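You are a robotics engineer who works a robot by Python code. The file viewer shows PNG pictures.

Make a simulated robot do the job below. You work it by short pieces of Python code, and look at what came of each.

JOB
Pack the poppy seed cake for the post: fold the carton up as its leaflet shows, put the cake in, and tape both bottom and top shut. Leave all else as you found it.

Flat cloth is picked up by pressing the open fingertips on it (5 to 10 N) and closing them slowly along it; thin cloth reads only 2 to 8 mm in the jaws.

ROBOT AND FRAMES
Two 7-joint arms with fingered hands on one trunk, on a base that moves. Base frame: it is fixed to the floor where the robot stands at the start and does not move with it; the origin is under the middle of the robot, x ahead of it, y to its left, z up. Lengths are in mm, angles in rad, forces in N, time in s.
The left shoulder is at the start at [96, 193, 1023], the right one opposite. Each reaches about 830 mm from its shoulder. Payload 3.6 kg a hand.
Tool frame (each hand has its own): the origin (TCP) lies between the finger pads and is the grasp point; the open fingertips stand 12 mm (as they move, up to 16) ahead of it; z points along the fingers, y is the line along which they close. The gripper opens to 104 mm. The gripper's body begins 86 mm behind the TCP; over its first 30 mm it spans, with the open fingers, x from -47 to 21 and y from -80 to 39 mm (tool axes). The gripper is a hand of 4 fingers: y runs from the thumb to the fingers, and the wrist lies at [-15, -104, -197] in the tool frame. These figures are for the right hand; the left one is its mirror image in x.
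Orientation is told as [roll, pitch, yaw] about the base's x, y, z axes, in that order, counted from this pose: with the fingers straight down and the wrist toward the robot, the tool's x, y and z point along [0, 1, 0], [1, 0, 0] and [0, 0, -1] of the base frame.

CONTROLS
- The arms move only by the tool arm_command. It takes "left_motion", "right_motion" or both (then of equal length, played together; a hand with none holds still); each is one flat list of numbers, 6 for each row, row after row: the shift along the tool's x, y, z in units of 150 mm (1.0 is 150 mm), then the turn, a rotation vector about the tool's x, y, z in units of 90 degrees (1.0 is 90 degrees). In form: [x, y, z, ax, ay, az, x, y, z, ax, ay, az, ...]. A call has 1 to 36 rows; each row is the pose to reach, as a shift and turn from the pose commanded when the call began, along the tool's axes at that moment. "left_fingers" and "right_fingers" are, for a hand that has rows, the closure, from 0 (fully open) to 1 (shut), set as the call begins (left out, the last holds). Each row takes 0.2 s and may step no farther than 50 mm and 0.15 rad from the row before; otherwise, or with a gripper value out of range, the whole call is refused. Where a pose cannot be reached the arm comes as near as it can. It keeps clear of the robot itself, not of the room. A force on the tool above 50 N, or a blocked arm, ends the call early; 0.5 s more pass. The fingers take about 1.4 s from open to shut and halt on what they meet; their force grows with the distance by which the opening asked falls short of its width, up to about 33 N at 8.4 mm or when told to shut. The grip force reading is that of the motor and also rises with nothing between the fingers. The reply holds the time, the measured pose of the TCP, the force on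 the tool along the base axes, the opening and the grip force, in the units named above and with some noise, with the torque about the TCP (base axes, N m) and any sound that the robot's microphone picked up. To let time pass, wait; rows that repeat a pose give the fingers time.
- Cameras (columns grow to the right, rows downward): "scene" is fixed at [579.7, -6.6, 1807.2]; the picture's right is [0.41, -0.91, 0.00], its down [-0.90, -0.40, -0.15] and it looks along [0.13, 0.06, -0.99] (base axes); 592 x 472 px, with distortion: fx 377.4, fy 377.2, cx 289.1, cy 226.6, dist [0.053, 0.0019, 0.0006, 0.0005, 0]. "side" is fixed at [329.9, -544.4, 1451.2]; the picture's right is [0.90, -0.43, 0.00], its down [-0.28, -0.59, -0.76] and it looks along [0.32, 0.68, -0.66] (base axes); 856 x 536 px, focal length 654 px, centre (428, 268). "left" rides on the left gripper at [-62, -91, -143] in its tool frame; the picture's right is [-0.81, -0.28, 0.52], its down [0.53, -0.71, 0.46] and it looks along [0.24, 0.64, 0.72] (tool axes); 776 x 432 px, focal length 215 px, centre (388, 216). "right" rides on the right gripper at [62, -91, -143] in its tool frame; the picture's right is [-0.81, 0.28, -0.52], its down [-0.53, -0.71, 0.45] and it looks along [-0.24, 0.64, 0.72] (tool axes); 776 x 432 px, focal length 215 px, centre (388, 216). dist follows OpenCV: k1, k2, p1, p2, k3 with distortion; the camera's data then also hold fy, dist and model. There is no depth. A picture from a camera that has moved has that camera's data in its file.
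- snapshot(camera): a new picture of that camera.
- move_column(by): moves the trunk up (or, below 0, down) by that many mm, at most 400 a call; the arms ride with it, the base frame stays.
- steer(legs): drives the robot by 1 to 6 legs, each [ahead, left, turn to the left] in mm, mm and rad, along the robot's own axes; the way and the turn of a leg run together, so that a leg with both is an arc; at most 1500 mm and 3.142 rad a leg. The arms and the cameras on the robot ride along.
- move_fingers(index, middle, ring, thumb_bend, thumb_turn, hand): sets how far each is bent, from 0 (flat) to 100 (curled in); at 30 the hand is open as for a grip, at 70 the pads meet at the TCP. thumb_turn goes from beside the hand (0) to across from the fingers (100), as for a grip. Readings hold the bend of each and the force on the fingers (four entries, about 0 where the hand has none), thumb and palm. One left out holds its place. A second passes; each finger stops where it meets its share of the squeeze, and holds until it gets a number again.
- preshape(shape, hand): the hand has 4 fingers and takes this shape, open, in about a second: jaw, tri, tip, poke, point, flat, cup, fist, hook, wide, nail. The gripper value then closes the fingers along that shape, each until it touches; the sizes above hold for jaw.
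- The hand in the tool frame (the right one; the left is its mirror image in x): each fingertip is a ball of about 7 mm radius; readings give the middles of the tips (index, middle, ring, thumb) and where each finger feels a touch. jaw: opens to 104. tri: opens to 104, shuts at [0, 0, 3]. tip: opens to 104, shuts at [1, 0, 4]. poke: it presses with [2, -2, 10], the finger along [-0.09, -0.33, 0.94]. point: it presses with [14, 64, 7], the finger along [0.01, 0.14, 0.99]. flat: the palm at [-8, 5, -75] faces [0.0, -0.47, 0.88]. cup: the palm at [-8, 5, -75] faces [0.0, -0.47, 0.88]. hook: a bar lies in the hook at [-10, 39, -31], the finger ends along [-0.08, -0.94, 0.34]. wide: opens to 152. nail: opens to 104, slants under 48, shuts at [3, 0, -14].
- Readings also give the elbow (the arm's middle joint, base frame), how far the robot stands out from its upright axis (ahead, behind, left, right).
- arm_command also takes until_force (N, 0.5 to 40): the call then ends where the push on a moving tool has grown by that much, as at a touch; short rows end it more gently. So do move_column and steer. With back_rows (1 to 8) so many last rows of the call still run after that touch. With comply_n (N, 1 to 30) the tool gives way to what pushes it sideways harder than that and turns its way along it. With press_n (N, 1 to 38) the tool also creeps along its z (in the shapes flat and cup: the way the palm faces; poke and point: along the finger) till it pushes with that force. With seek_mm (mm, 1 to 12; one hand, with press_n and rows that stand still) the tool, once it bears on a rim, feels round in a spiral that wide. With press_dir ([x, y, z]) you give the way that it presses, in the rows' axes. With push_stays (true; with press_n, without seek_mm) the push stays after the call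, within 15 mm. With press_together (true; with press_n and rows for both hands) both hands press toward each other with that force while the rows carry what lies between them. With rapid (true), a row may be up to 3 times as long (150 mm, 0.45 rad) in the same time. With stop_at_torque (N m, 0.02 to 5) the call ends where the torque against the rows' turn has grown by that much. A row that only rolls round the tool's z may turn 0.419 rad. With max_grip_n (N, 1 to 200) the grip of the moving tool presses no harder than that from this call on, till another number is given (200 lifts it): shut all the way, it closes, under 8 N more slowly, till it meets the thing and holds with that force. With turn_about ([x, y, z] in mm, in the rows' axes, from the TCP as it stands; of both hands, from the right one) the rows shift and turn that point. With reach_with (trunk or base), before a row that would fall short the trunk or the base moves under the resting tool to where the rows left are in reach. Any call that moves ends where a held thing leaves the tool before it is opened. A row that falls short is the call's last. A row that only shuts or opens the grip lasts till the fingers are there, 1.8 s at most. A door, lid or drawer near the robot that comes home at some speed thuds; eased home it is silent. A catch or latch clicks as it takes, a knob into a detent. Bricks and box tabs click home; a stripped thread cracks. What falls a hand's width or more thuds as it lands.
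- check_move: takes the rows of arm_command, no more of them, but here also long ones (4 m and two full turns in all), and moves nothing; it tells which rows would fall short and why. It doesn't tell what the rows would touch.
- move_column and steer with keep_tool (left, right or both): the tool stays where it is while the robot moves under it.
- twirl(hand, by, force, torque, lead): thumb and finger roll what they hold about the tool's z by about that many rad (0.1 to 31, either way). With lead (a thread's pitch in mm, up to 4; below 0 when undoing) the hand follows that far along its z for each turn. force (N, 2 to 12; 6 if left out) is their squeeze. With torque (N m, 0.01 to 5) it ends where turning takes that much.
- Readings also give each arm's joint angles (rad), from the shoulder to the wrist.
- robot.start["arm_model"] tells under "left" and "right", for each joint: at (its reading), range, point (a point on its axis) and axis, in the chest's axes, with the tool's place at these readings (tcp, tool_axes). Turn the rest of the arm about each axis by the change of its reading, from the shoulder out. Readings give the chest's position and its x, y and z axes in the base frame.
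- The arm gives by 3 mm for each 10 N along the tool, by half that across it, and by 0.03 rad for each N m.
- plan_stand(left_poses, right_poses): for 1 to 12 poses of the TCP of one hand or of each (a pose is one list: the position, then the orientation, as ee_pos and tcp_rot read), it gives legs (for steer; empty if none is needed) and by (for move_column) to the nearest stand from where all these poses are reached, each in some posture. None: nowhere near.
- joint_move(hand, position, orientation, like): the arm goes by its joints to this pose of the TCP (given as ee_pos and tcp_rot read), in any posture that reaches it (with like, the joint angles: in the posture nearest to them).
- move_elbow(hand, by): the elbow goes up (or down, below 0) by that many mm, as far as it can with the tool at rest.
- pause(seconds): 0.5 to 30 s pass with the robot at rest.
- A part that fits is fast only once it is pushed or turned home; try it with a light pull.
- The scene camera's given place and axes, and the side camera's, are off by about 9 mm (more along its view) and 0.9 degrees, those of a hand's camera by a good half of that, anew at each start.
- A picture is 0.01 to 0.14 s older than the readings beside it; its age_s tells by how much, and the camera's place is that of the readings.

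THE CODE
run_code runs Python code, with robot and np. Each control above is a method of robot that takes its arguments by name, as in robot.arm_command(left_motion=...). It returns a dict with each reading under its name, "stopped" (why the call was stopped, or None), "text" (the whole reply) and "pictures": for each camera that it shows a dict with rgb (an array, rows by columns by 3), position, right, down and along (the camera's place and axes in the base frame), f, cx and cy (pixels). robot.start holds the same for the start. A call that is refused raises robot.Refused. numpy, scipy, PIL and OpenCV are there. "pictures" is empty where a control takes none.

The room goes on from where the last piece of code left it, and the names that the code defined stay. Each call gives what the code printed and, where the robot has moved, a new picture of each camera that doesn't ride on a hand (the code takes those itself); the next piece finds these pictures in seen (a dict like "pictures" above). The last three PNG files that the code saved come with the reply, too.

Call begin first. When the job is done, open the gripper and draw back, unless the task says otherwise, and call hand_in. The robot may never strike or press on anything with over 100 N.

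Request:
begin()

```text
The code runs in /workdir/runs/start0.
time: 0.0
left_ee_pos: [549.4, 123.8, 960.8]
left_tcp_rot: [0.0, -0.001, 0.001]
left_force: [0.5, -0.4, -1.0]
left_moment: [0.01, -0.01, -0.04]
left_finger_gap: 103.4
left_gripper_force: 0.0
left_shape: jaw
left_bend: [30.0, 30.0, 30.0, 30.0, 97.0]
left_finger forces: [0.1, 0.0, 0.0, 0.0, 0.0, 0.1]
left_fingertips: [[-6.5, 58.9, 2.7], [10.8, 58.9, 4.3], [27.6, 60.3, 0.1], [0.5, -58.8, 2.3]]
left_joint angles: [1.932, 0.557, -0.728, 1.983, 0.911, -2.011, 0.937]
left_elbow: [364.2, 339.6, 965.9]
right_ee_pos: [427.9, -262.2, 1046.0]
right_tcp_rot: [0.0, 0.0, 0.001]
right_force: [0.4, -0.3, 0.2]
right_moment: [-0.02, 0.02, -0.04]
right_finger_gap: 103.6
right_gripper_force: 0.0
right_shape: jaw
right_bend: [30.0, 30.0, 30.0, 30.0, 97.0]
right_finger forces: [0.1, 0.1, 0.0, 0.0, 0.0, 0.0]
right_fingertips: [[5.8, 58.5, 2.5], [-11.3, 59.2, 3.6], [-28.3, 59.5, 0.5], [-0.3, -59.4, 1.9]]
right_joint angles: [2.142, 1.112, -0.572, 2.19, 1.51, -2.011, 0.911]
right_elbow: [250.4, -464.5, 1037.1]
trunk travel left (down, up): [-250.0, 286.0]
robot x, y, heading: [1.5, 2.2, 0.002]
stands out: [625.0, 292.0, 416.0, 542.0]
chest position: [79.7, -1.3, 1033.8]
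chest axes: [[0.8012, 0.0, -0.5984], [0.0, 1.0, 0.0], [0.5984, 0.0, 0.8012]]
at 0 s; pictures: scene, side
```

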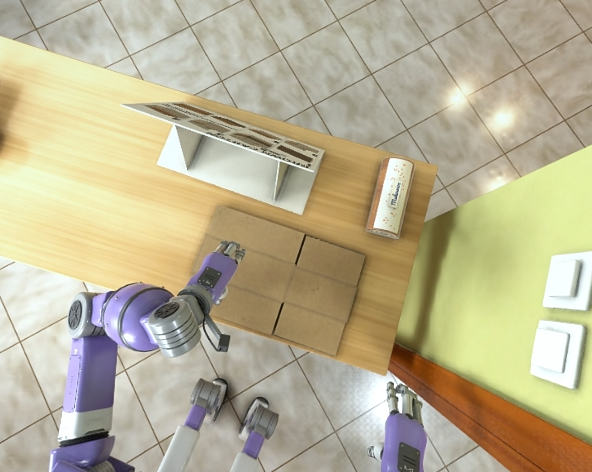

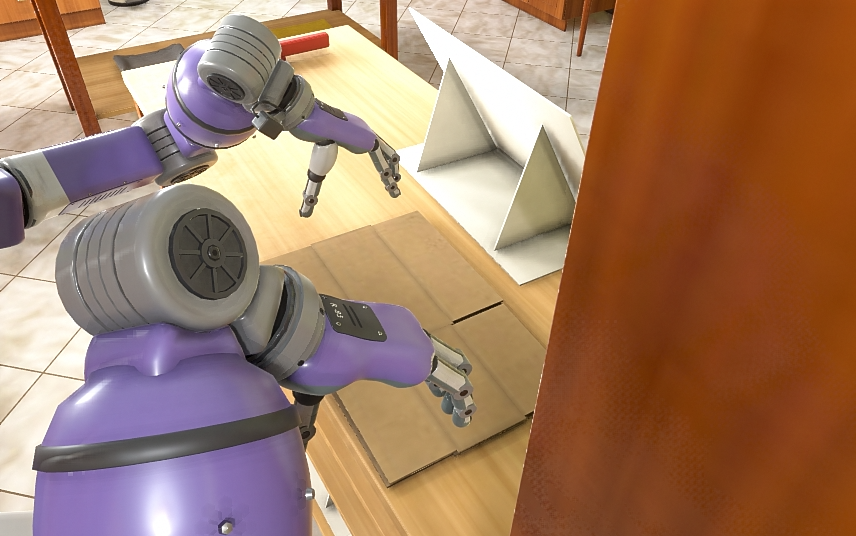

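```python
from PIL import Image
import cv2, time, json
print(robot.start.keys())
print(robot.start['arm_model'])
def save(p,name,scale=1,crop=None):
    a=p['rgb'] if isinstance(p,dict) else p
    if crop: a=a[crop[1]:crop[3],crop[0]:crop[2]]
    im=Image.fromarray(a.astype(np.uint8))
    if scale!=1: im=im.resize((int(im.width*scale),int(im.height*scale)),Image.LANCZOS)
    im.save(name)
def snap(c):
    r=robot.snapshot(camera=c); return r['pictures'][c]
pL=snap('left'); pR=snap('right'); pS=snap('scene')
save(pL,'l.png',1.5); save(pR,'r.png',1.5); save(pS,'s.png',2.5)
print({k:v for k,v in pS.items() if k!='rgb'})
print({k:v for k,v in pL.items() if k!='rgb'})
```

```text
dict_keys(['stopped', 'text', 'time', 'left_ee_pos', 'left_tcp_rot', 'left_force', 'left_moment', 'left_finger_gap', 'left_gripper_force', 'left_shape', 'left_bend', 'left_finger forces', 'left_fingertips', 'left_joint angles', 'left_elbow', 'right_ee_pos', 'right_tcp_rot', 'right_force', 'right_moment', 'right_finger_gap', 'right_gripper_force', 'right_shape', 'right_bend', 'right_finger forces', 'right_fingertips', 'right_joint angles', 'right_elbow', 'trunk travel left (down, up)', 'robot x, y, heading', 'stands out', 'chest position', 'chest axes', 'pictures', 'arm_model'])
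{'left': {'at': [1.9319, 0.55711, -0.7278, 1.98287, 0.91124, -2.0101, 0.93672], 'range': [[-1.15192, 2.96706], [-0.40143, 2.56563], [-2.56563, 2.56563], [0.03491, 2.51327], [-2.86234, 2.86234], [-2.00713, 2.00713], [-3.00197, 3.00197]], 'point': [[20.0, 124.6, 0.0], [20.0, 192.6, 0.0], [94.3, 242.1, 28.1], [269.7, 341.1, 117.6], [267.8, 281.4, 193.6], [217.3, 138.6, 317.7], [270.1, 138.6, 302.3]], 'axis': [[0.0, -1.0, 0.0], [-0.3533, 0.0, 0.9355], [-0.7941, -0.5287, -0.2999], [0.6043, -0.6337, -0.4829], [0.2582, 0.7292, -0.6338], [-0.2254, -0.5925, -0.7734], [-0.9601, -0.0001, 0.2798]], 'slides': [False, False, False, False, False, False, False], 'tcp': [419.0, 123.7, 222.2], 'tool_axes': [[-0.0001, 1.0, 0.0], [0.8012, 0.0001, 0.5983], [0.5983, 0.0, -0.8012]]}, 'right': {'at': [2.14169, 1.11143, -0.57212, 2.19004, 1.50936, -2.0101, 0.91106], 'range': [[-1.15192, 2.96706], [-0.40143, 2.56563], [-2.56563, 2.56563], [0.03491, 2.51327], [-2.86234, 2.86234], [-2.00713, 2.00713], [-3.00197, 3.00197]], 'point': [[20.0, -124.6, 0.0], [20.0, -192.6, 0.0], [54.9, -276.5, 22.4], [135.1, -465.3, 103.0], [119.8, -416.5, 185.1], [70.0, -276.3, 312.5], [122.9, -276.4, 297.2]], 'axis': [[0.0, -1.0, 0.0], [0.5403, 0.0, -0.8414], [0.3731, -0.8963, 0.2396], [-0.9267, -0.3728, 0.0485], [-0.2539, 0.7158, 0.6505], [0.2198, -0.6123, 0.7595], [0.9605, -0.0004, -0.2783]], 'slides': [False, False, False, False, False, False, False], 'tcp': [271.9, -261.5, 217.2], 'tool_axes': [[0.0002, 1.0, -0.0009], [0.8003, 0.0004, 0.5996], [0.5996, -0.0008, -0.8003]]}}
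{'position': array([ 579.7,   -6.6, 1807.2]), 'right': array([ 0.4056, -0.914 ,  0.    ]), 'down': array([-0.904 , -0.4012, -0.1476]), 'along': array([ 0.1349,  0.0599, -0.9891]), 'f': 377.4, 'cx': 289.1, 'cy': 226.6, 'fy': 377.2, 'dist': array([0.053 , 0.0019, 0.0006, 0.0005, 0.    ]), 'model': 'radial', 'age_s': 0.12}
{'position': array([ 458.4,   59.9, 1105.6]), 'right': array([-0.2757, -0.8101, -0.5174]), 'down': array([-0.7132,  0.5332, -0.4548]), 'along': array([ 0.6444,  0.2436, -0.7248]), 'f': 215.3, 'cx': 388.0, 'cy': 216.0, 'age_s': 0.115}
at 0 s; pictures: l.png, r.png, s.png
```

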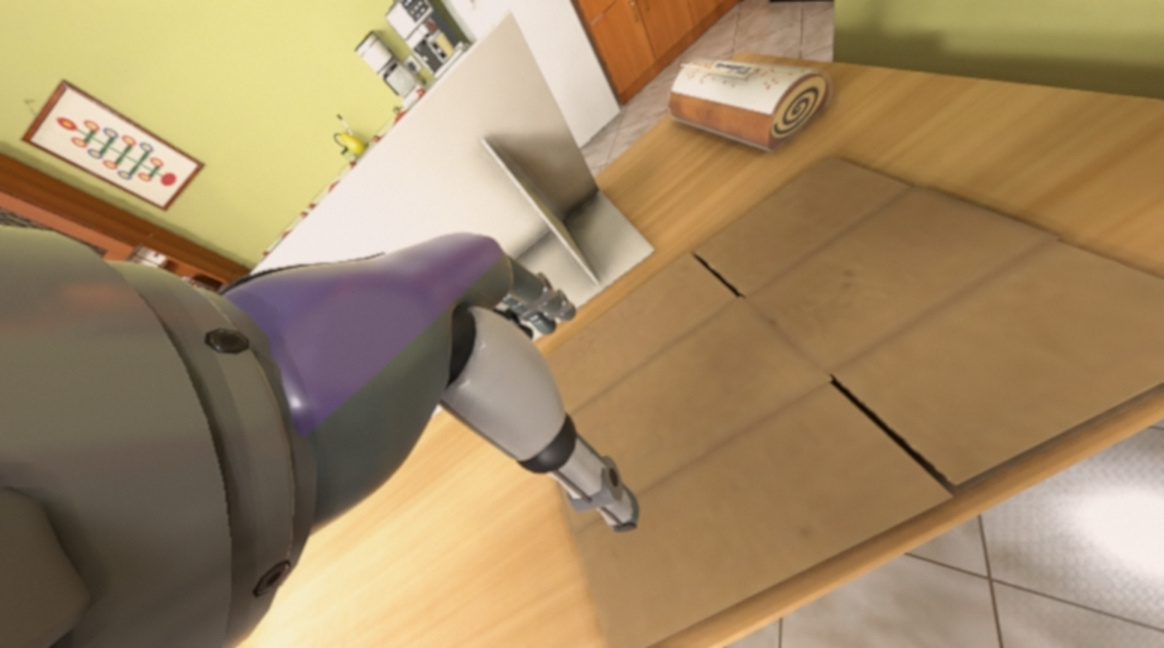

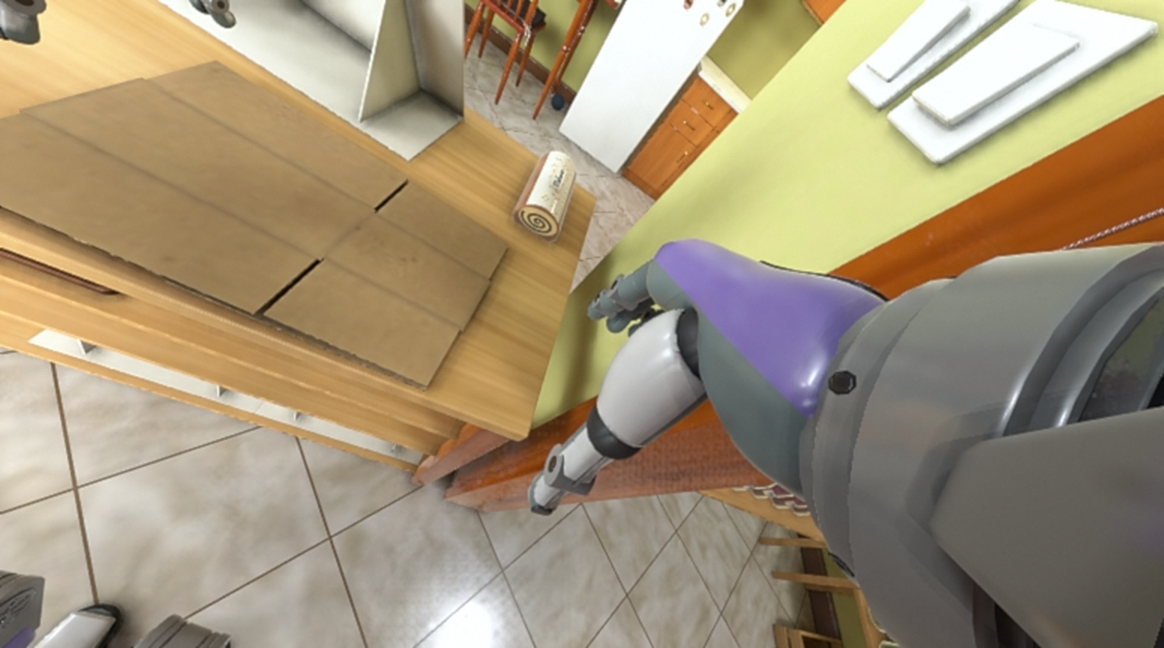

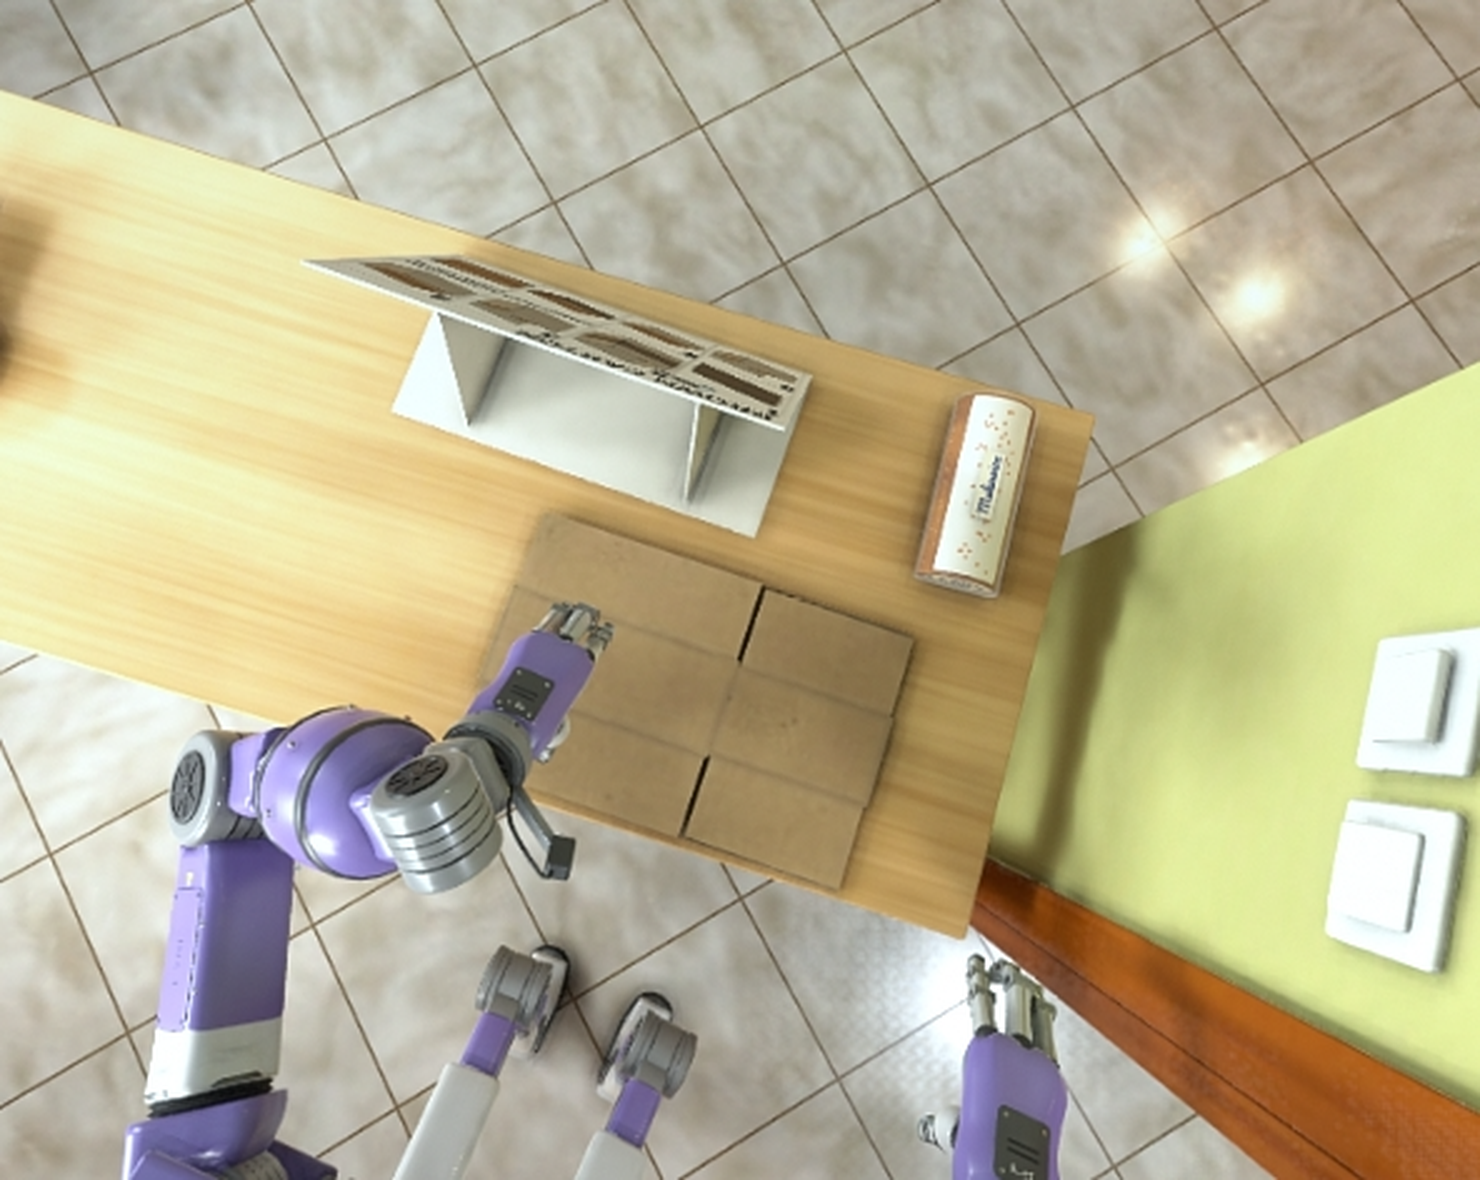

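```python
from scipy.spatial.transform import Rotation as Rot
pD=snap('side')
save(pD,'d.png',2)
save(pD,'d2.png',5,(100,0,420,130))
def ray(p,u,v):
    fy=p.get('fy',p['f'])
    if 'dist' in p:
        K=np.array([[p['f'],0,p['cx']],[0,fy,p['cy']],[0,0,1]])
        x,y=cv2.undistortPoints(np.array([[[u,v]]],float),K,np.array(p['dist'],float))[0,0]
    else:
        x=(u-p['cx'])/p['f']; y=(v-p['cy'])/fy
    d=np.array(p['along'])+x*np.array(p['right'])+y*np.array(p['down'])
    return np.array(p['position'],float), d/np.linalg.norm(d)
def onz(p,u,v,z):
    o,d=ray(p,u,v); return o+d*(z-o[2])/d[2]
def proj(p,P):
    P=np.array(P,float)-p['position']
    X=np.array([P@p['right'],P@p['down'],P@p['along']])
    x,y=X[0]/X[2],X[1]/X[2]
    if 'dist' in p:
        k1,k2,p1,p2,k3=p['dist']; r2=x*x+y*y; f=1+k1*r2+k2*r2*r2+k3*r2**3
        x,y=x*f+2*p1*x*y+p2*(r2+2*x*x), y*f+p1*(r2+2*y*y)+2*p2*x*y
    return np.array([p['cx']+p['f']*x,p['cy']+p.get('fy',p['f'])*y])
def tri(*obs):
    A=np.zeros((3,3));b=np.zeros(3);R=[]
    for p,u,v in obs:
        o,d=ray(p,u,v);M=np.eye(3)-np.outer(d,d);A+=M;b+=M@o;R.append((M,o))
    X=np.linalg.solve(A,b)
    return X.round(1),[round(float(np.linalg.norm(M@(X-o))),1) for M,o in R]
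np.set_printoptions(precision=3,suppress=True,linewidth=160)
# carton slot ends
print(tri((pS,764/2.5,586/2.5),(pL,695/1.5,254/1.5),(pR,407/1.5,181/1.5),(pD,503,301)))
print(tri((pS,741/2.5,660/2.5),(pL,742/1.5,296/1.5),(pR,375/1.5,211/1.5),(pD,452,323)))
print(tri((pS,707/2.5,757/2.5),(pL,832/1.5,376/1.5),(pR,319/1.5,260/1.5)))
print(tri((pS,838/2.5,889/2.5),(pR,427/1.5,388/1.5),(pD,388,487)))
print('table corner',tri((pS,965/2.5,939/2.5),(pR,527/1.5,438/1.5)))
print('table corner',tri((pS,1094/2.5,414/2.5),(pR,597/1.5,196/1.5)))
print('leaflet top',tri((pS,302/2.5,262/2.5),(pD,409,7)), tri((pS,783/2.5,430/2.5),(pL,512/1.5,13/1.5),(pD,570,115)))
```

```text
(array([711.5,   3.8, 817.2]), [2.2, 1.6, 5.1, 4.4])
(array([630.5,  -4.4, 819. ]), [1.6, 2.5, 6.5, 7.3])
(array([532.1, -13.4, 819.6]), [4.9, 2.9, 4.6])
(array([ 460.8, -186.1,  815.5]), [2.0, 7.0, 8.5])
table corner (array([ 470.8, -315.8,  815.1]), [1.9, 1.9])
table corner (array([1034.3, -250.3,  806.1]), [3.1, 3.1])
leaflet top (array([ 770.5,  454.1, 1070.9]), [0.2, 0.2]) (array([ 802.2,   38.7, 1064.4]), [1.3, 2.8, 2.3])
at 0 s; pictures: d.png, d2.png
```

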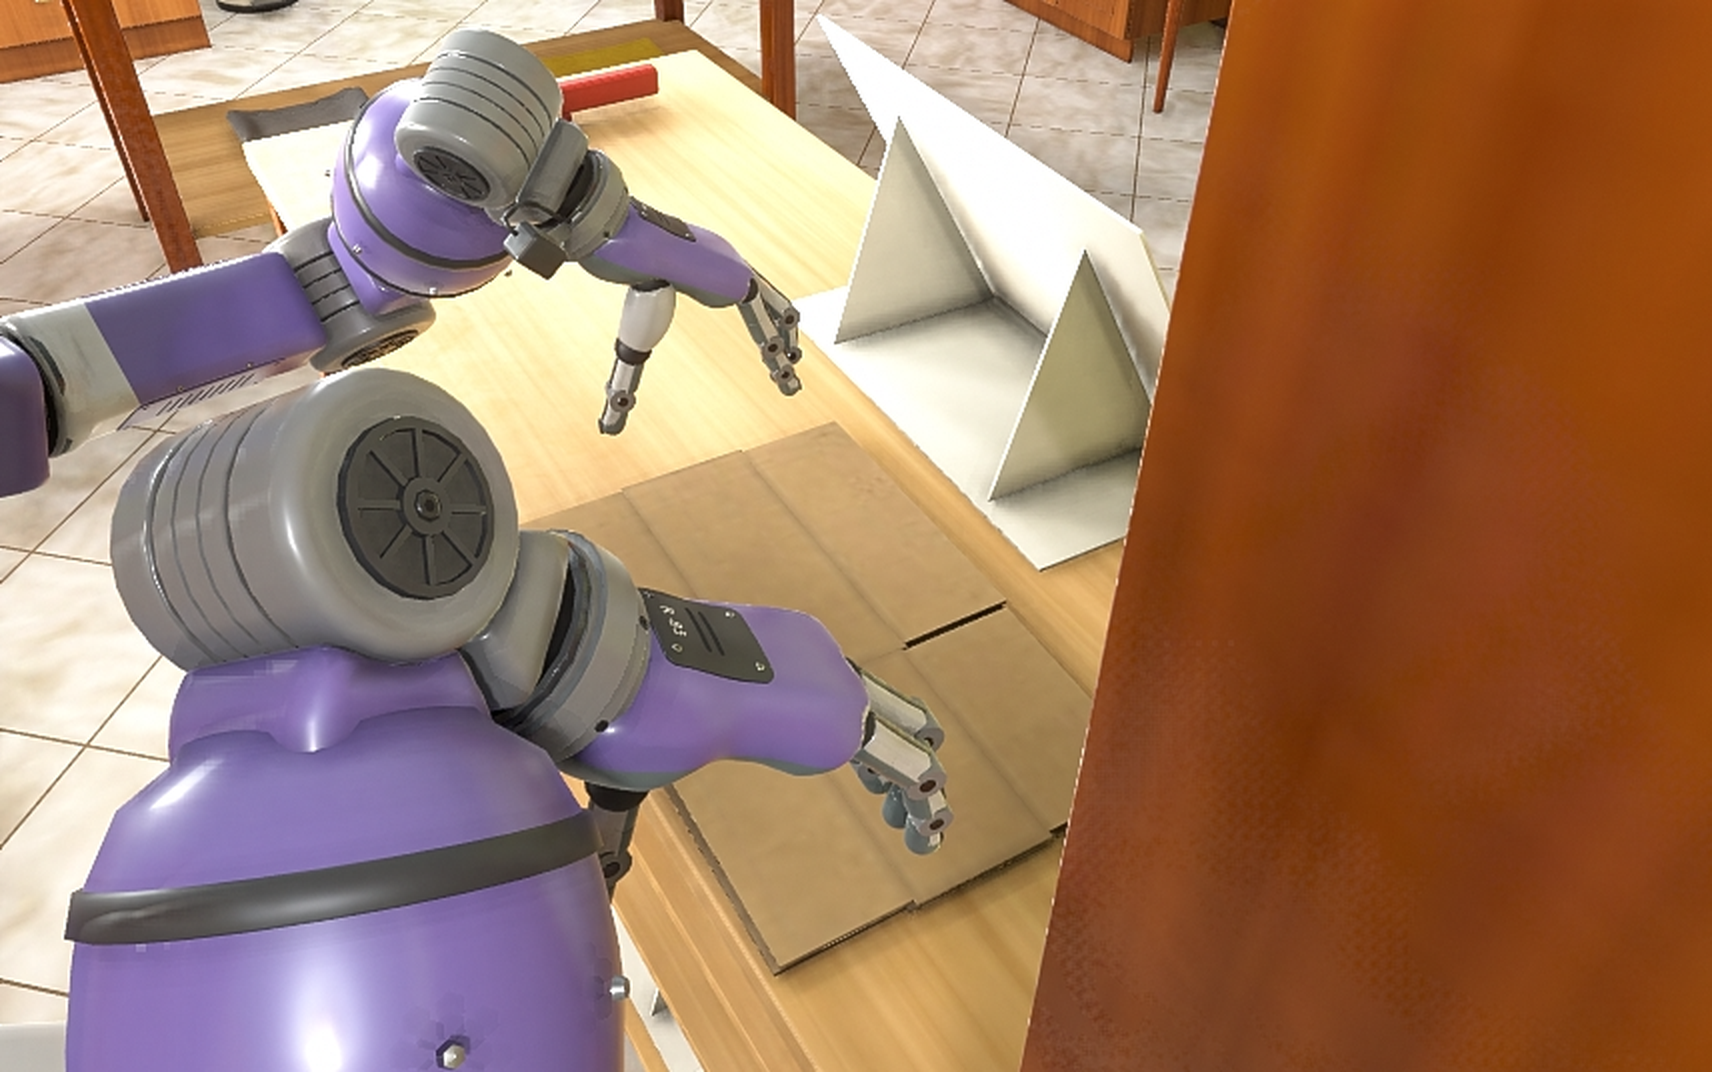

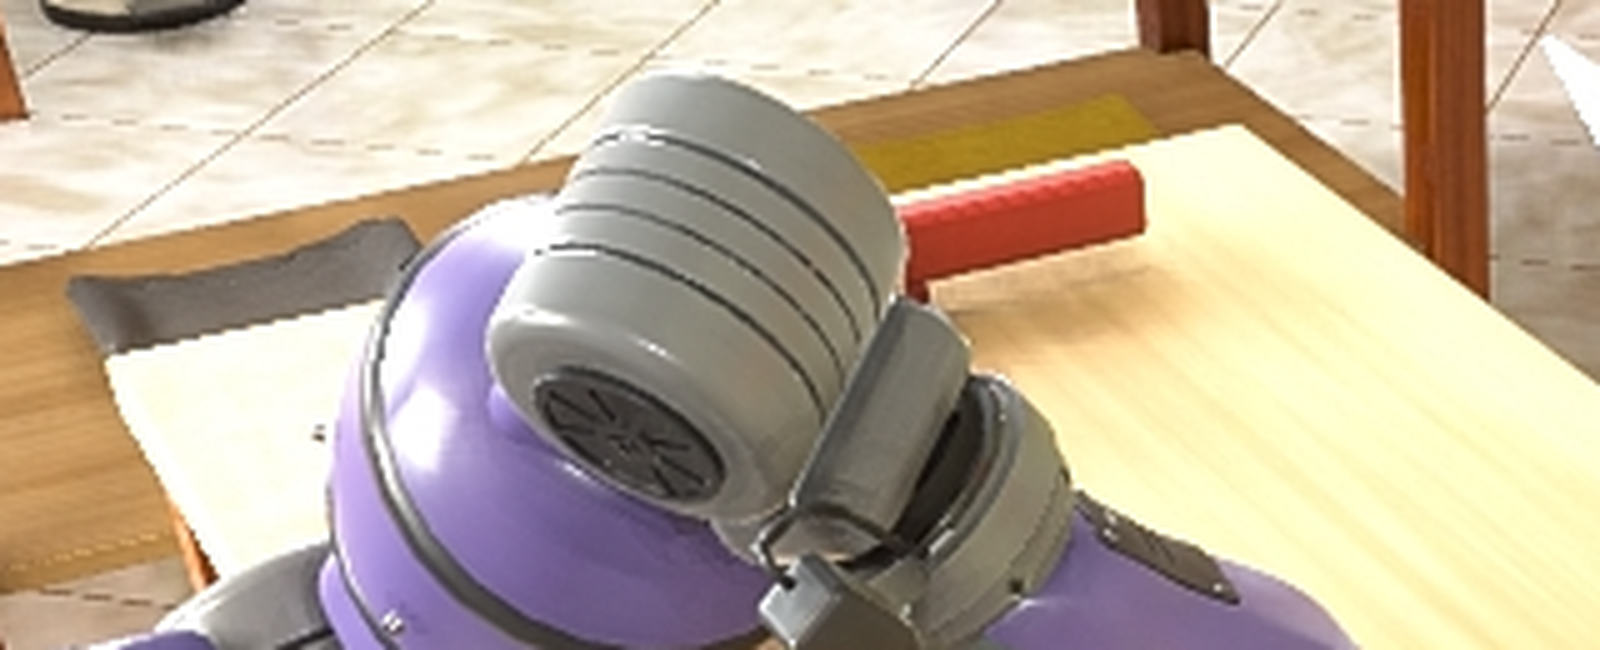

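```python
R0=np.array([[0,1,0],[1,0,0],[0,0,-1]],float).T
def rpy2R(r): return Rot.from_euler('xyz',r).as_matrix()@R0
def R2rpy(R): return Rot.from_matrix(R@R0.T).as_euler('xyz')
S={'r':robot.start}
def upd(r):
    if 'left_ee_pos' in r: S['r']=r
    return r
def pose(h):
    r=S['r']; return np.array(r[h+'_ee_pos'],float), rpy2R(r[h+'_tcp_rot'])
def st(r=None,hands=('left','right'),full=False):
    r=r or S['r']
    print('t',r.get('time'),'stopped:',r.get('stopped'),'base',r.get('robot x, y, heading'),'trunk',r.get('trunk travel left (down, up)'))
    for h in hands:
        print(' ',h,r[h+'_ee_pos'],r[h+'_tcp_rot'],'F',r[h+'_force'],'M',r[h+'_moment'],'gap',r[h+'_finger_gap'],'g',r[h+'_gripper_force'],'ff',r[h+'_finger forces'])
        if full: print('     q',r[h+'_joint angles'],'elbow',r[h+'_elbow'],'tips',r[h+'_fingertips'],r[h+'_bend'])
    known=set(robot.start.keys())
    for k in r:
        if k not in known: print('  ',k,':',r[k])
# unwarp leaflet
imgs=[snap('scene')['rgb'].astype(float) for i in range(6)]
avg=np.mean(imgs,0)
src=np.float32([[783,430],[302,262],[476,256],[812,374]])/2.5
dst=np.float32([[0,0],[1260,0],[1260,800],[0,800]])
H=cv2.getPerspectiveTransform(src,dst)
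w=cv2.warpPerspective(avg.astype(np.uint8),H,(1260,800),flags=cv2.INTER_CUBIC)
save(w,'w.png')
print(robot.pause(seconds=0.5)['text'])
```

```text
time: 0.5
left_ee_pos: [549.4, 123.8, 960.8]
left_tcp_rot: [0.0, -0.001, 0.001]
left_force: [-0.1, -0.3, 0.3]
left_mean force: [0.13, 0.28, -0.11]
left_moment: [-0.02, -0.01, -0.01]
left_finger_gap: 103.4
left_gripper_force: 0.1
left_shape: jaw
left_bend: [30.0, 30.0, 30.0, 30.0, 97.0]
left_finger forces: [0.0, 0.0, 0.1, 0.0, 0.0, 0.0]
left_fingertips: [[-6.5, 58.9, 2.7], [10.8, 58.9, 4.3], [27.6, 60.3, 0.1], [0.5, -58.8, 2.3]]
left_joint angles: [1.932, 0.557, -0.728, 1.983, 0.911, -2.011, 0.937]
left_elbow: [364.2, 339.6, 965.9]
right_ee_pos: [427.9, -262.2, 1046.0]
right_tcp_rot: [-0.002, 0.0, 0.001]
right_force: [-0.1, -0.7, -0.8]
right_mean force: [0.12, -0.05, -0.05]
right_moment: [0.02, -0.02, -0.01]
right_finger_gap: 103.6
right_gripper_force: 0.0
right_shape: jaw
right_bend: [30.0, 30.0, 30.0, 30.0, 97.0]
right_finger forces: [0.0, 0.0, 0.0, 0.0, 0.0, 0.0]
right_fingertips: [[5.8, 58.5, 2.5], [-11.3, 59.2, 3.6], [-28.3, 59.5, 0.5], [-0.3, -59.4, 1.9]]
right_joint angles: [2.142, 1.112, -0.572, 2.19, 1.51, -2.011, 0.911]
right_elbow: [250.4, -464.5, 1037.1]
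trunk travel left (down, up): [-250.0, 286.0]
robot x, y, heading: [1.5, 2.2, 0.002]
stands out: [625.0, 292.0, 416.0, 542.0]
chest position: [79.7, -1.3, 1033.8]
chest axes: [[0.8012, 0.0, -0.5984], [0.0, 1.0, 0.0], [0.5984, 0.0, 0.8012]]
at 1 s; pictures: scene, side, w.png
```

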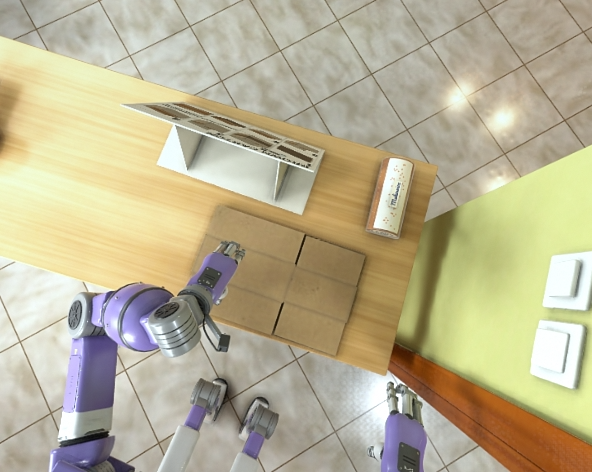

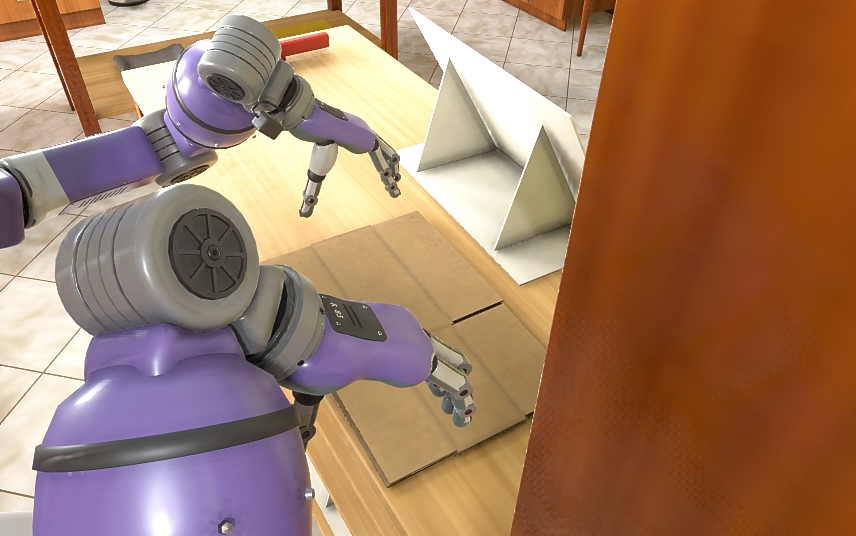

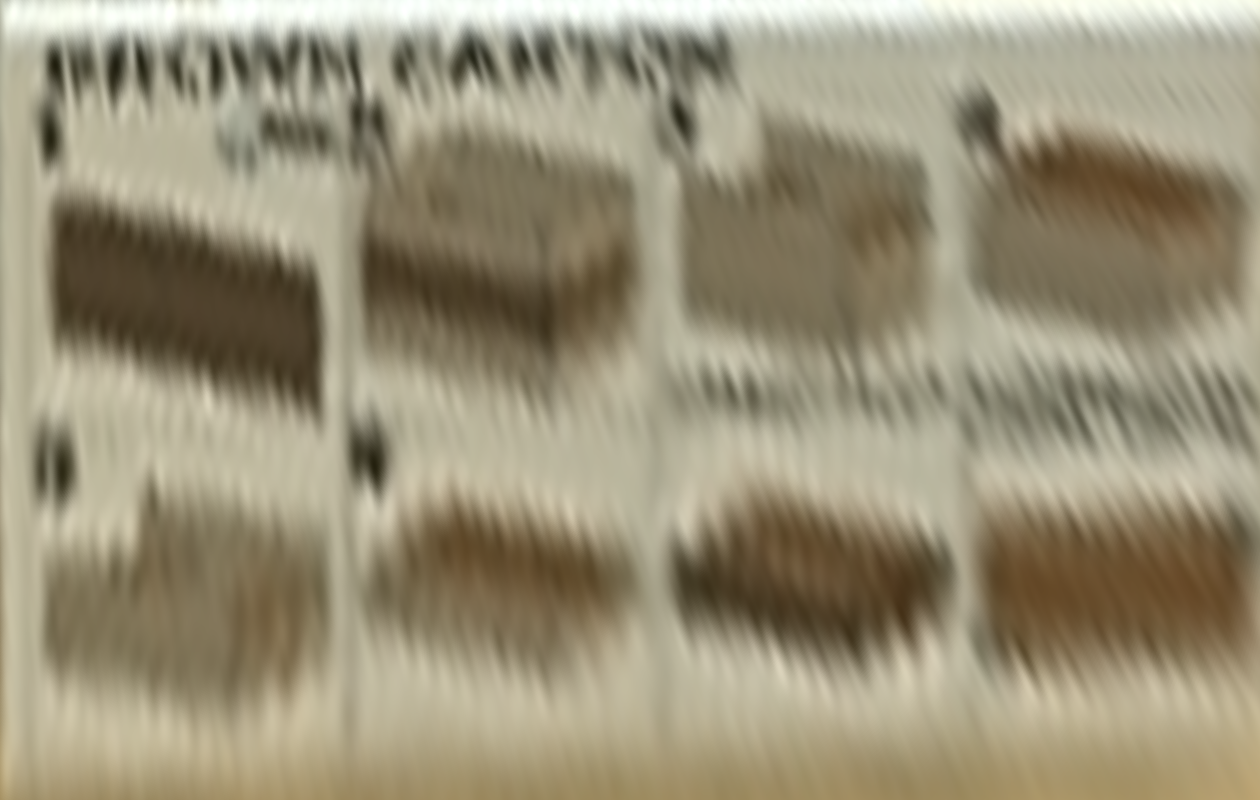

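```python
from scipy.spatial.transform import Slerp
def rotang(A,B): return np.linalg.norm(Rot.from_matrix(A.T@B).as_rotvec())
def interp(p0,Ra,p1,Rb,n):
    rv=Rot.from_matrix(Ra.T@Rb).as_rotvec()
    return [(p0+(p1-p0)*k/n, Ra@Rot.from_rotvec(rv*k/n).as_matrix()) for k in range(1,n+1)]
def nsteps(p0,Ra,p1,Rb,step,astep):
    return max(1,int(np.ceil(np.linalg.norm(p1-p0)/step)),int(np.ceil(rotang(Ra,Rb)/astep)))
def torows(p0,Ra,poses):
    out=[]
    for p,R in poses:
        out+=list(Ra.T@(p-p0)/150.)+list(Rot.from_matrix(Ra.T@R).as_rotvec()/(np.pi/2))
    return [float(x) for x in out]
def plan(h,wps,step=30,astep=0.1):
    p,R=pose(h); P=[]
    for w in wps:
        p1=np.array(w[0],float) if w[0] is not None else p; R1=w[1] if w[1] is not None else R
        P+=interp(p,R,p1,R1,nsteps(p,R,p1,R1,step,astep)); p,R=p1,R1
    return P
def run(PL=None,PR=None,fl=None,fr=None,quiet=False,**kw):
    n=len(PL if PL is not None else PR); i=0
    while i<n:
        a={}
        for h,P,f in (('left',PL,fl),('right',PR,fr)):
            if P is not None:
                a[h+'_motion']=torows(*pose(h),P[i:i+36])
                if f is not None: a[h+'_fingers']=f
        r=upd(robot.arm_command(**a,**kw)); i+=36
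        if r['stopped']: break
    if not quiet: st(r,[h for h,P in (('left',PL),('right',PR)) if P is not None])
    return r
def go(h,p=None,R=None,f=None,step=30,astep=0.1,wps=None,**kw):
    P=plan(h,wps or [(p,R)],step,astep)
    return run(PL=P,fl=f,**kw) if h=='left' else run(PR=P,fr=f,**kw)
def rel(h,d,**kw): return go(h,pose(h)[0]+np.array(d,float),None,**kw)
def chk(h,p=None,R=None,wps=None):
    P=plan(h,wps or [(p,R)],60,0.2)
    r=robot.check_move(**{h+'_motion':torows(*pose(h),P[-36:])}); 
    return r['text']
print(chk('left',[450,300,1250],rpy2R([0,-0.7,0.9])))
print(robot.plan_stand(left_poses=[[900,250,1090,0,1.0,0]])['text'])
```

```text
left hand would fall short: row 4, 5, 6 (row 4: joint 1, 6 at its end (1 is at the shoulder); short by 28.0 mm and 0.087 rad; another posture of the arm reaches the last pose; with reach_with the robot looks for a place from which the rows are in reach)
left fingertips at the last pose, as now bent (base frame): [[483.0, 332.0, 1286.0], [471.0, 344.0, 1286.0], [457.0, 353.0, 1290.0], [422.0, 266.0, 1212.0]]
legs: [[1200.0, 600.0, 0.0], [0.0, 0.0, 1.047]]
by: 200.0
at 1 s; pictures: scene, side
```

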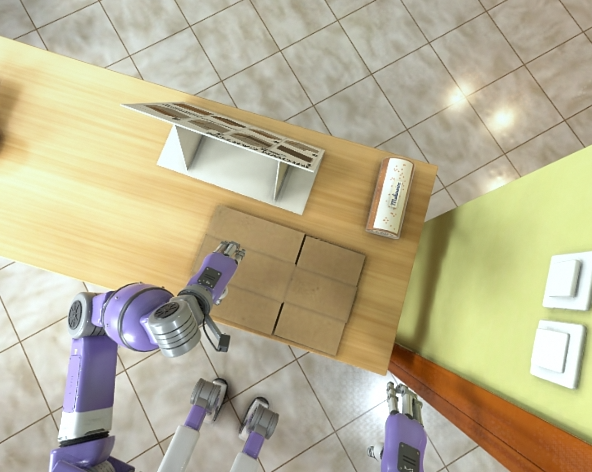

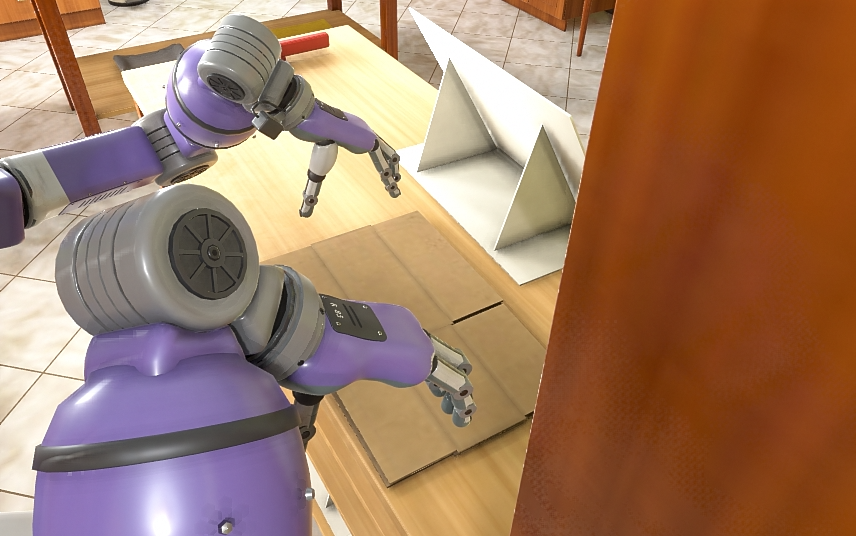

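```python
AM=robot.start['arm_model']
def _rod(a,t):
    K=np.array([[0,-a[2],a[1]],[a[2],0,-a[0]],[-a[1],a[0],0]]); return np.eye(3)+np.sin(t)*K+(1-np.cos(t))*K@K
MD={h:dict(at=np.array(AM[h]['at']),rg=np.array(AM[h]['range']),pt=np.array(AM[h]['point'],float),ax=np.array([np.array(a)/np.linalg.norm(a) for a in AM[h]['axis']]),tcp=np.array(AM[h]['tcp']),T=Rot.from_matrix(np.array(AM[h]['tool_axes']).T).as_matrix()) for h in ('left','right')}
def chest(r=None):
    r=r or S['r']; return np.array(r['chest position'],float), Rot.from_matrix(np.array(r['chest axes']).T).as_matrix()
def fk(h,q,ch=None,jac=False):
    m=MD[h]; t,R=ch or chest(); t=t.copy(); pts=[];axs=[]
    for i in range(7):
        pts.append(R@m['pt'][i]+t); axs.append(R@m['ax'][i])
        Ri=_rod(m['ax'][i],q[i]-m['at'][i]); t=t+R@(m['pt'][i]-Ri@m['pt'][i]); R=R@Ri
    p=R@m['tcp']+t; Rt=R@m['T']
    if jac:
        A=np.array(axs); J=np.vstack([np.cross(A,p-np.array(pts)).T,A.T]); return p,Rt,np.array(pts),J
    return p,Rt,np.array(pts)
def ik(h,p,R,q0=None,ch=None,it=60,marg=0.03,center=0.0):
    m=MD[h]; q=np.array(S['r'][h+'_joint angles'] if q0 is None else q0,float); ch=ch or chest()
    lo=m['rg'][:,0]+marg; hi=m['rg'][:,1]-marg; q=np.clip(q,lo,hi); W=np.array([1,1,1,200,200,200.]); mid=(lo+hi)/2; hr=(hi-lo)/2
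    for k in range(it):
        pp,RR,pts,J=fk(h,q,ch,True); e=np.r_[p-pp,Rot.from_matrix(R@RR.T).as_rotvec()]*W
        if np.linalg.norm(e)<0.3 and (center==0 or k>it*0.7): break
        J=J*W[:,None]; free=np.ones(7,bool)
        for _ in range(3):
            Jf=J*free; Ji=Jf.T@np.linalg.inv(Jf@Jf.T+100*np.eye(6)); dq=Ji@e
            if center and k<it*0.6:
                x=(q-mid)/hr; dq=dq+(np.eye(7)-np.linalg.pinv(Jf)@Jf)@(-center*x**5*free)
            bad=((q<=lo+1e-6)&(dq<0))|((q>=hi-1e-6)&(dq>0))
            if not (bad&free).any(): break
            free&=~bad
        s=max(1,np.abs(dq).max()/0.3); q=np.clip(q+dq/s,lo,hi)
    pp,RR,pts=fk(h,q,ch)
    return q,np.linalg.norm(p-pp),rotang(R,RR),pts
print(fk('left',S['r']['left_joint angles'])[0], fk('right',S['r']['right_joint angles'])[0])
CH={}
for i in range(4):
    r=upd(robot.move_column(by=70)); st(r,full=True); print(r['chest position'],r['chest axes'],r['stands out'])
    CH[70*(i+1)]=(r['chest position'],r['chest axes'],r['robot x, y, heading'])
```

```text
[548.276 122.496 961.051] [ 427.274 -263.085 1045.143]
t 1.9 stopped: None base [1.5, 2.2, 0.002] trunk [-320.0, 216.0]
  left [547.0, 123.4, 1030.2] [0.0, 0.001, 0.001] F [0.8, -0.3, -0.3] M [0.01, -0.03, -0.03] gap 103.4 g 0.0 ff [0.1, 0.1, 0.0, 0.1, 0.0, 0.0]
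     q [1.862, 0.524, -0.703, 1.93, 0.871, -2.011, 0.885] elbow [359.4, 332.5, 1029.7] tips [[-6.5, 58.9, 2.7], [10.8, 58.9, 4.3], [27.6, 60.3, 0.1], [0.5, -58.8, 2.3]] [30.0, 30.0, 30.0, 30.0, 97.0]
  right [427.6, -260.7, 1114.9] [-0.003, 0.004, -0.001] F [0.2, 0.5, -0.4] M [-0.02, 0.01, -0.01] gap 103.6 g 0.0 ff [0.0, 0.0, 0.0, 0.0, 0.0, 0.1]
     q [2.084, 1.077, -0.586, 2.145, 1.471, -2.018, 0.885] elbow [247.1, -460.0, 1103.8] tips [[5.8, 58.5, 2.5], [-11.3, 59.2, 3.6], [-28.3, 59.5, 0.5], [-0.3, -59.4, 1.9]] [30.0, 30.0, 30.0, 30.0, 97.0]
[67.4, -0.4, 1101.8] [[0.8361, 0.0, -0.5485], [0.0, 1.0, -0.0001], [0.5485, 0.0001, 0.8361]] [625.0, 280.0, 407.0, 537.0]
t 3.4 stopped: None base [1.5, 2.2, 0.002] trunk [-390.0, 146.0]
  left [549.3, 123.7, 1101.7] [0.0, 0.004, -0.002] F [0.9, -0.1, 0.6] M [-0.01, -0.02, 0.0] gap 103.4 g 0.0 ff [0.0, 0.1, 0.0, 0.1, 0.1, 0.1]
     q [1.787, 0.496, -0.684, 1.878, 0.836, -2.009, 0.836] elbow [349.7, 324.0, 1096.9] tips [[-6.5, 58.9, 2.7], [10.8, 58.9, 4.3], [27.6, 60.3, 0.1], [0.5, -58.8, 2.3]] [30.0, 30.0, 30.0, 30.0, 97.0]
  right [427.2, -260.7, 1183.9] [-0.001, 0.002, -0.002] F [-0.5, 0.2, -0.2] M [0.02, -0.03, 0.0] gap 103.6 g 0.0 ff [0.1, 0.1, 0.1, 0.0, 0.0, 0.0]
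     q [2.019, 1.058, -0.606, 2.108, 1.443, -2.012, 0.862] elbow [241.5, -454.5, 1169.2] tips [[5.8, 58.5, 2.5], [-11.3, 59.2, 3.6], [-28.3, 59.5, 0.5], [-0.3, -59.4, 1.9]] [30.0, 30.0, 30.0, 30.0, 97.0]
[55.7, -0.4, 1166.1] [[0.8744, 0.0, -0.4851], [0.0, 1.0, 0.0], [0.4851, 0.0, 0.8744]] [625.0, 261.0, 399.0, 534.0]
t 4.8 stopped: None base [1.5, 2.2, 0.002] trunk [-460.0, 76.0]
  left [548.9, 123.2, 1170.2] [0.003, -0.001, 0.0] F [-0.7, 0.7, -0.8] M [-0.04, 0.01, 0.02] gap 103.4 g 0.0 ff [0.0, 0.1, 0.0, 0.0, 0.0, 0.1]
     q [1.616, 0.428, -0.62, 1.808, 0.728, -2.007, 0.738] elbow [335.3, 308.1, 1157.6] tips [[-6.5, 58.9, 2.7], [10.8, 58.9, 4.3], [27.6, 60.3, 0.1], [0.5, -58.8, 2.3]] [30.0, 30.0, 30.0, 30.0, 97.0]
  right [428.2, -260.8, 1253.9] [0.003, -0.002, 0.0] F [0.1, -0.5, 0.0] M [-0.01, 0.02, -0.04] gap 103.6 g 0.1 ff [0.0, 0.0, 0.0, 0.1, 0.1, 0.0]
     q [1.852, 1.018, -0.593, 2.065, 1.372, -2.002, 0.819] elbow [235.0, -448.8, 1236.2] tips [[5.8, 58.5, 2.5], [-11.3, 59.2, 3.6], [-28.3, 59.5, 0.5], [-0.3, -59.4, 1.9]] [30.0, 30.0, 30.0, 30.0, 97.0]
[36.2, 0.1, 1239.1] [[0.9276, 0.0, -0.3736], [0.0, 1.0, 0.0], [0.3736, 0.0, 0.9276]] [625.0, 260.0, 380.0, 528.0]
t 6.2 stopped: None base [1.5, 2.2, 0.002] trunk [-530.0, 6.0]
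  left [549.9, 122.8, 1238.2] [0.002, 0.004, -0.002] F [1.0, -0.8, 0.4] M [0.01, 0.02, -0.01] gap 103.4 g 0.0 ff [0.1, 0.0, 0.0, 0.0, 0.1, 0.1]
     q [1.367, 0.319, -0.55, 1.609, 0.578, -1.936, 0.574] elbow [303.5, 274.6, 1225.6] tips [[-6.5, 58.9, 2.7], [10.8, 58.9, 4.3], [27.6, 60.3, 0.1], [0.5, -58.8, 2.3]] [30.0, 30.0, 30.0, 30.0, 97.0]
  right [429.3, -261.7, 1322.8] [0.002, 0.005, -0.001] F [0.0, -0.5, -0.6] M [-0.01, -0.01, -0.01] gap 103.6 g 0.0 ff [0.0, 0.0, 0.0, 0.0, 0.1, 0.1]
     q [1.562, 0.904, -0.572, 1.925, 1.216, -2.002, 0.703] elbow [215.8, -425.3, 1299.5] tips [[5.8, 58.5, 2.5], [-11.3, 59.2, 3.6], [-28.3, 59.5, 0.5], [-0.3, -59.4, 1.9]] [30.0, 30.0, 30.0, 30.0, 97.0]
[-10.6, 1.4, 1311.7] [[0.989, 0.0, -0.1476], [0.0, 1.0, 0.0001], [0.1476, -0.0001, 0.989]] [626.0, 260.0, 349.0, 507.0]
at 6 s; pictures: scene, side
```

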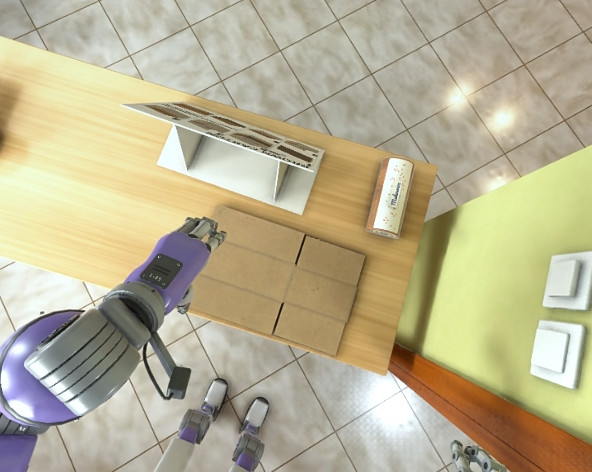

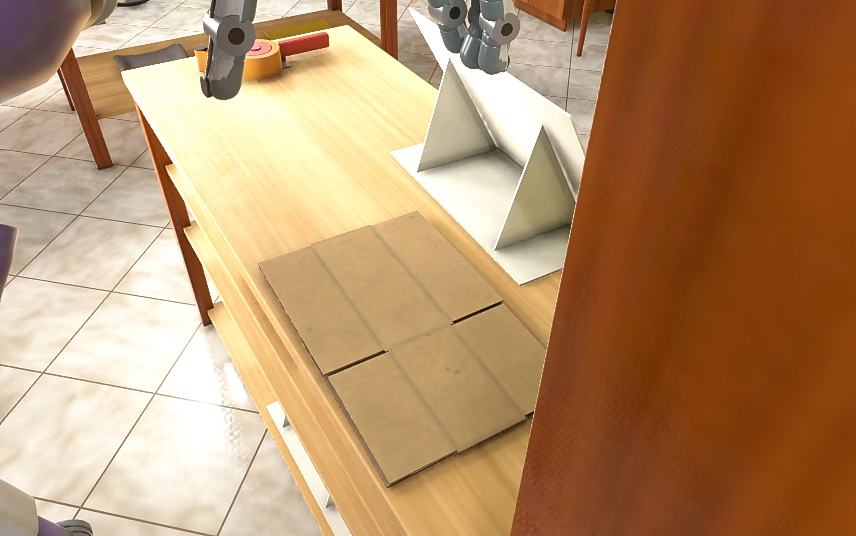

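```python
def ikpath(h,P,q0=None,ch=None):
    q=S['r'][h+'_joint angles'] if q0 is None else q0; out=[]
    for p,R in P:
        q,e,a,pts=ik(h,p,R,q,ch); out.append((q,e,a))
    return out
t=([450,500,1280],rpy2R([0,-0.55,0.7]))
print(chk('left',*t))
go('left',*t)
p1=snap('left'); save(p1,'a.png',1.5)
t=([200,620,1280],rpy2R([0,-0.55,1.5]))
print(chk('left',*t))
```

```text
every row is in reach
left fingertips at the last pose, as now bent (base frame): [[491.0, 529.0, 1310.0], [481.0, 543.0, 1310.0], [469.0, 554.0, 1314.0], [410.0, 469.0, 1250.0]]
t 9.5 stopped: None base [1.5, 2.2, 0.002] trunk [-530.0, 6.0]
  left [446.8, 499.8, 1282.4] [-0.005, -0.552, 0.703] F [-0.2, 0.0, 0.6] M [0.01, 0.02, 0.03] gap 103.4 g 0.1 ff [0.0, 0.0, 0.0, 0.0, 0.1, 0.0]
   left joints allow a turn about the tool's z of : [0.873, -0.698]
every row is in reach
left fingertips at the last pose, as now bent (base frame): [[210.0, 671.0, 1308.0], [193.0, 674.0, 1308.0], [177.0, 673.0, 1311.0], [197.0, 571.0, 1248.0]]
at 10 s; pictures: scene, side, a.png
```

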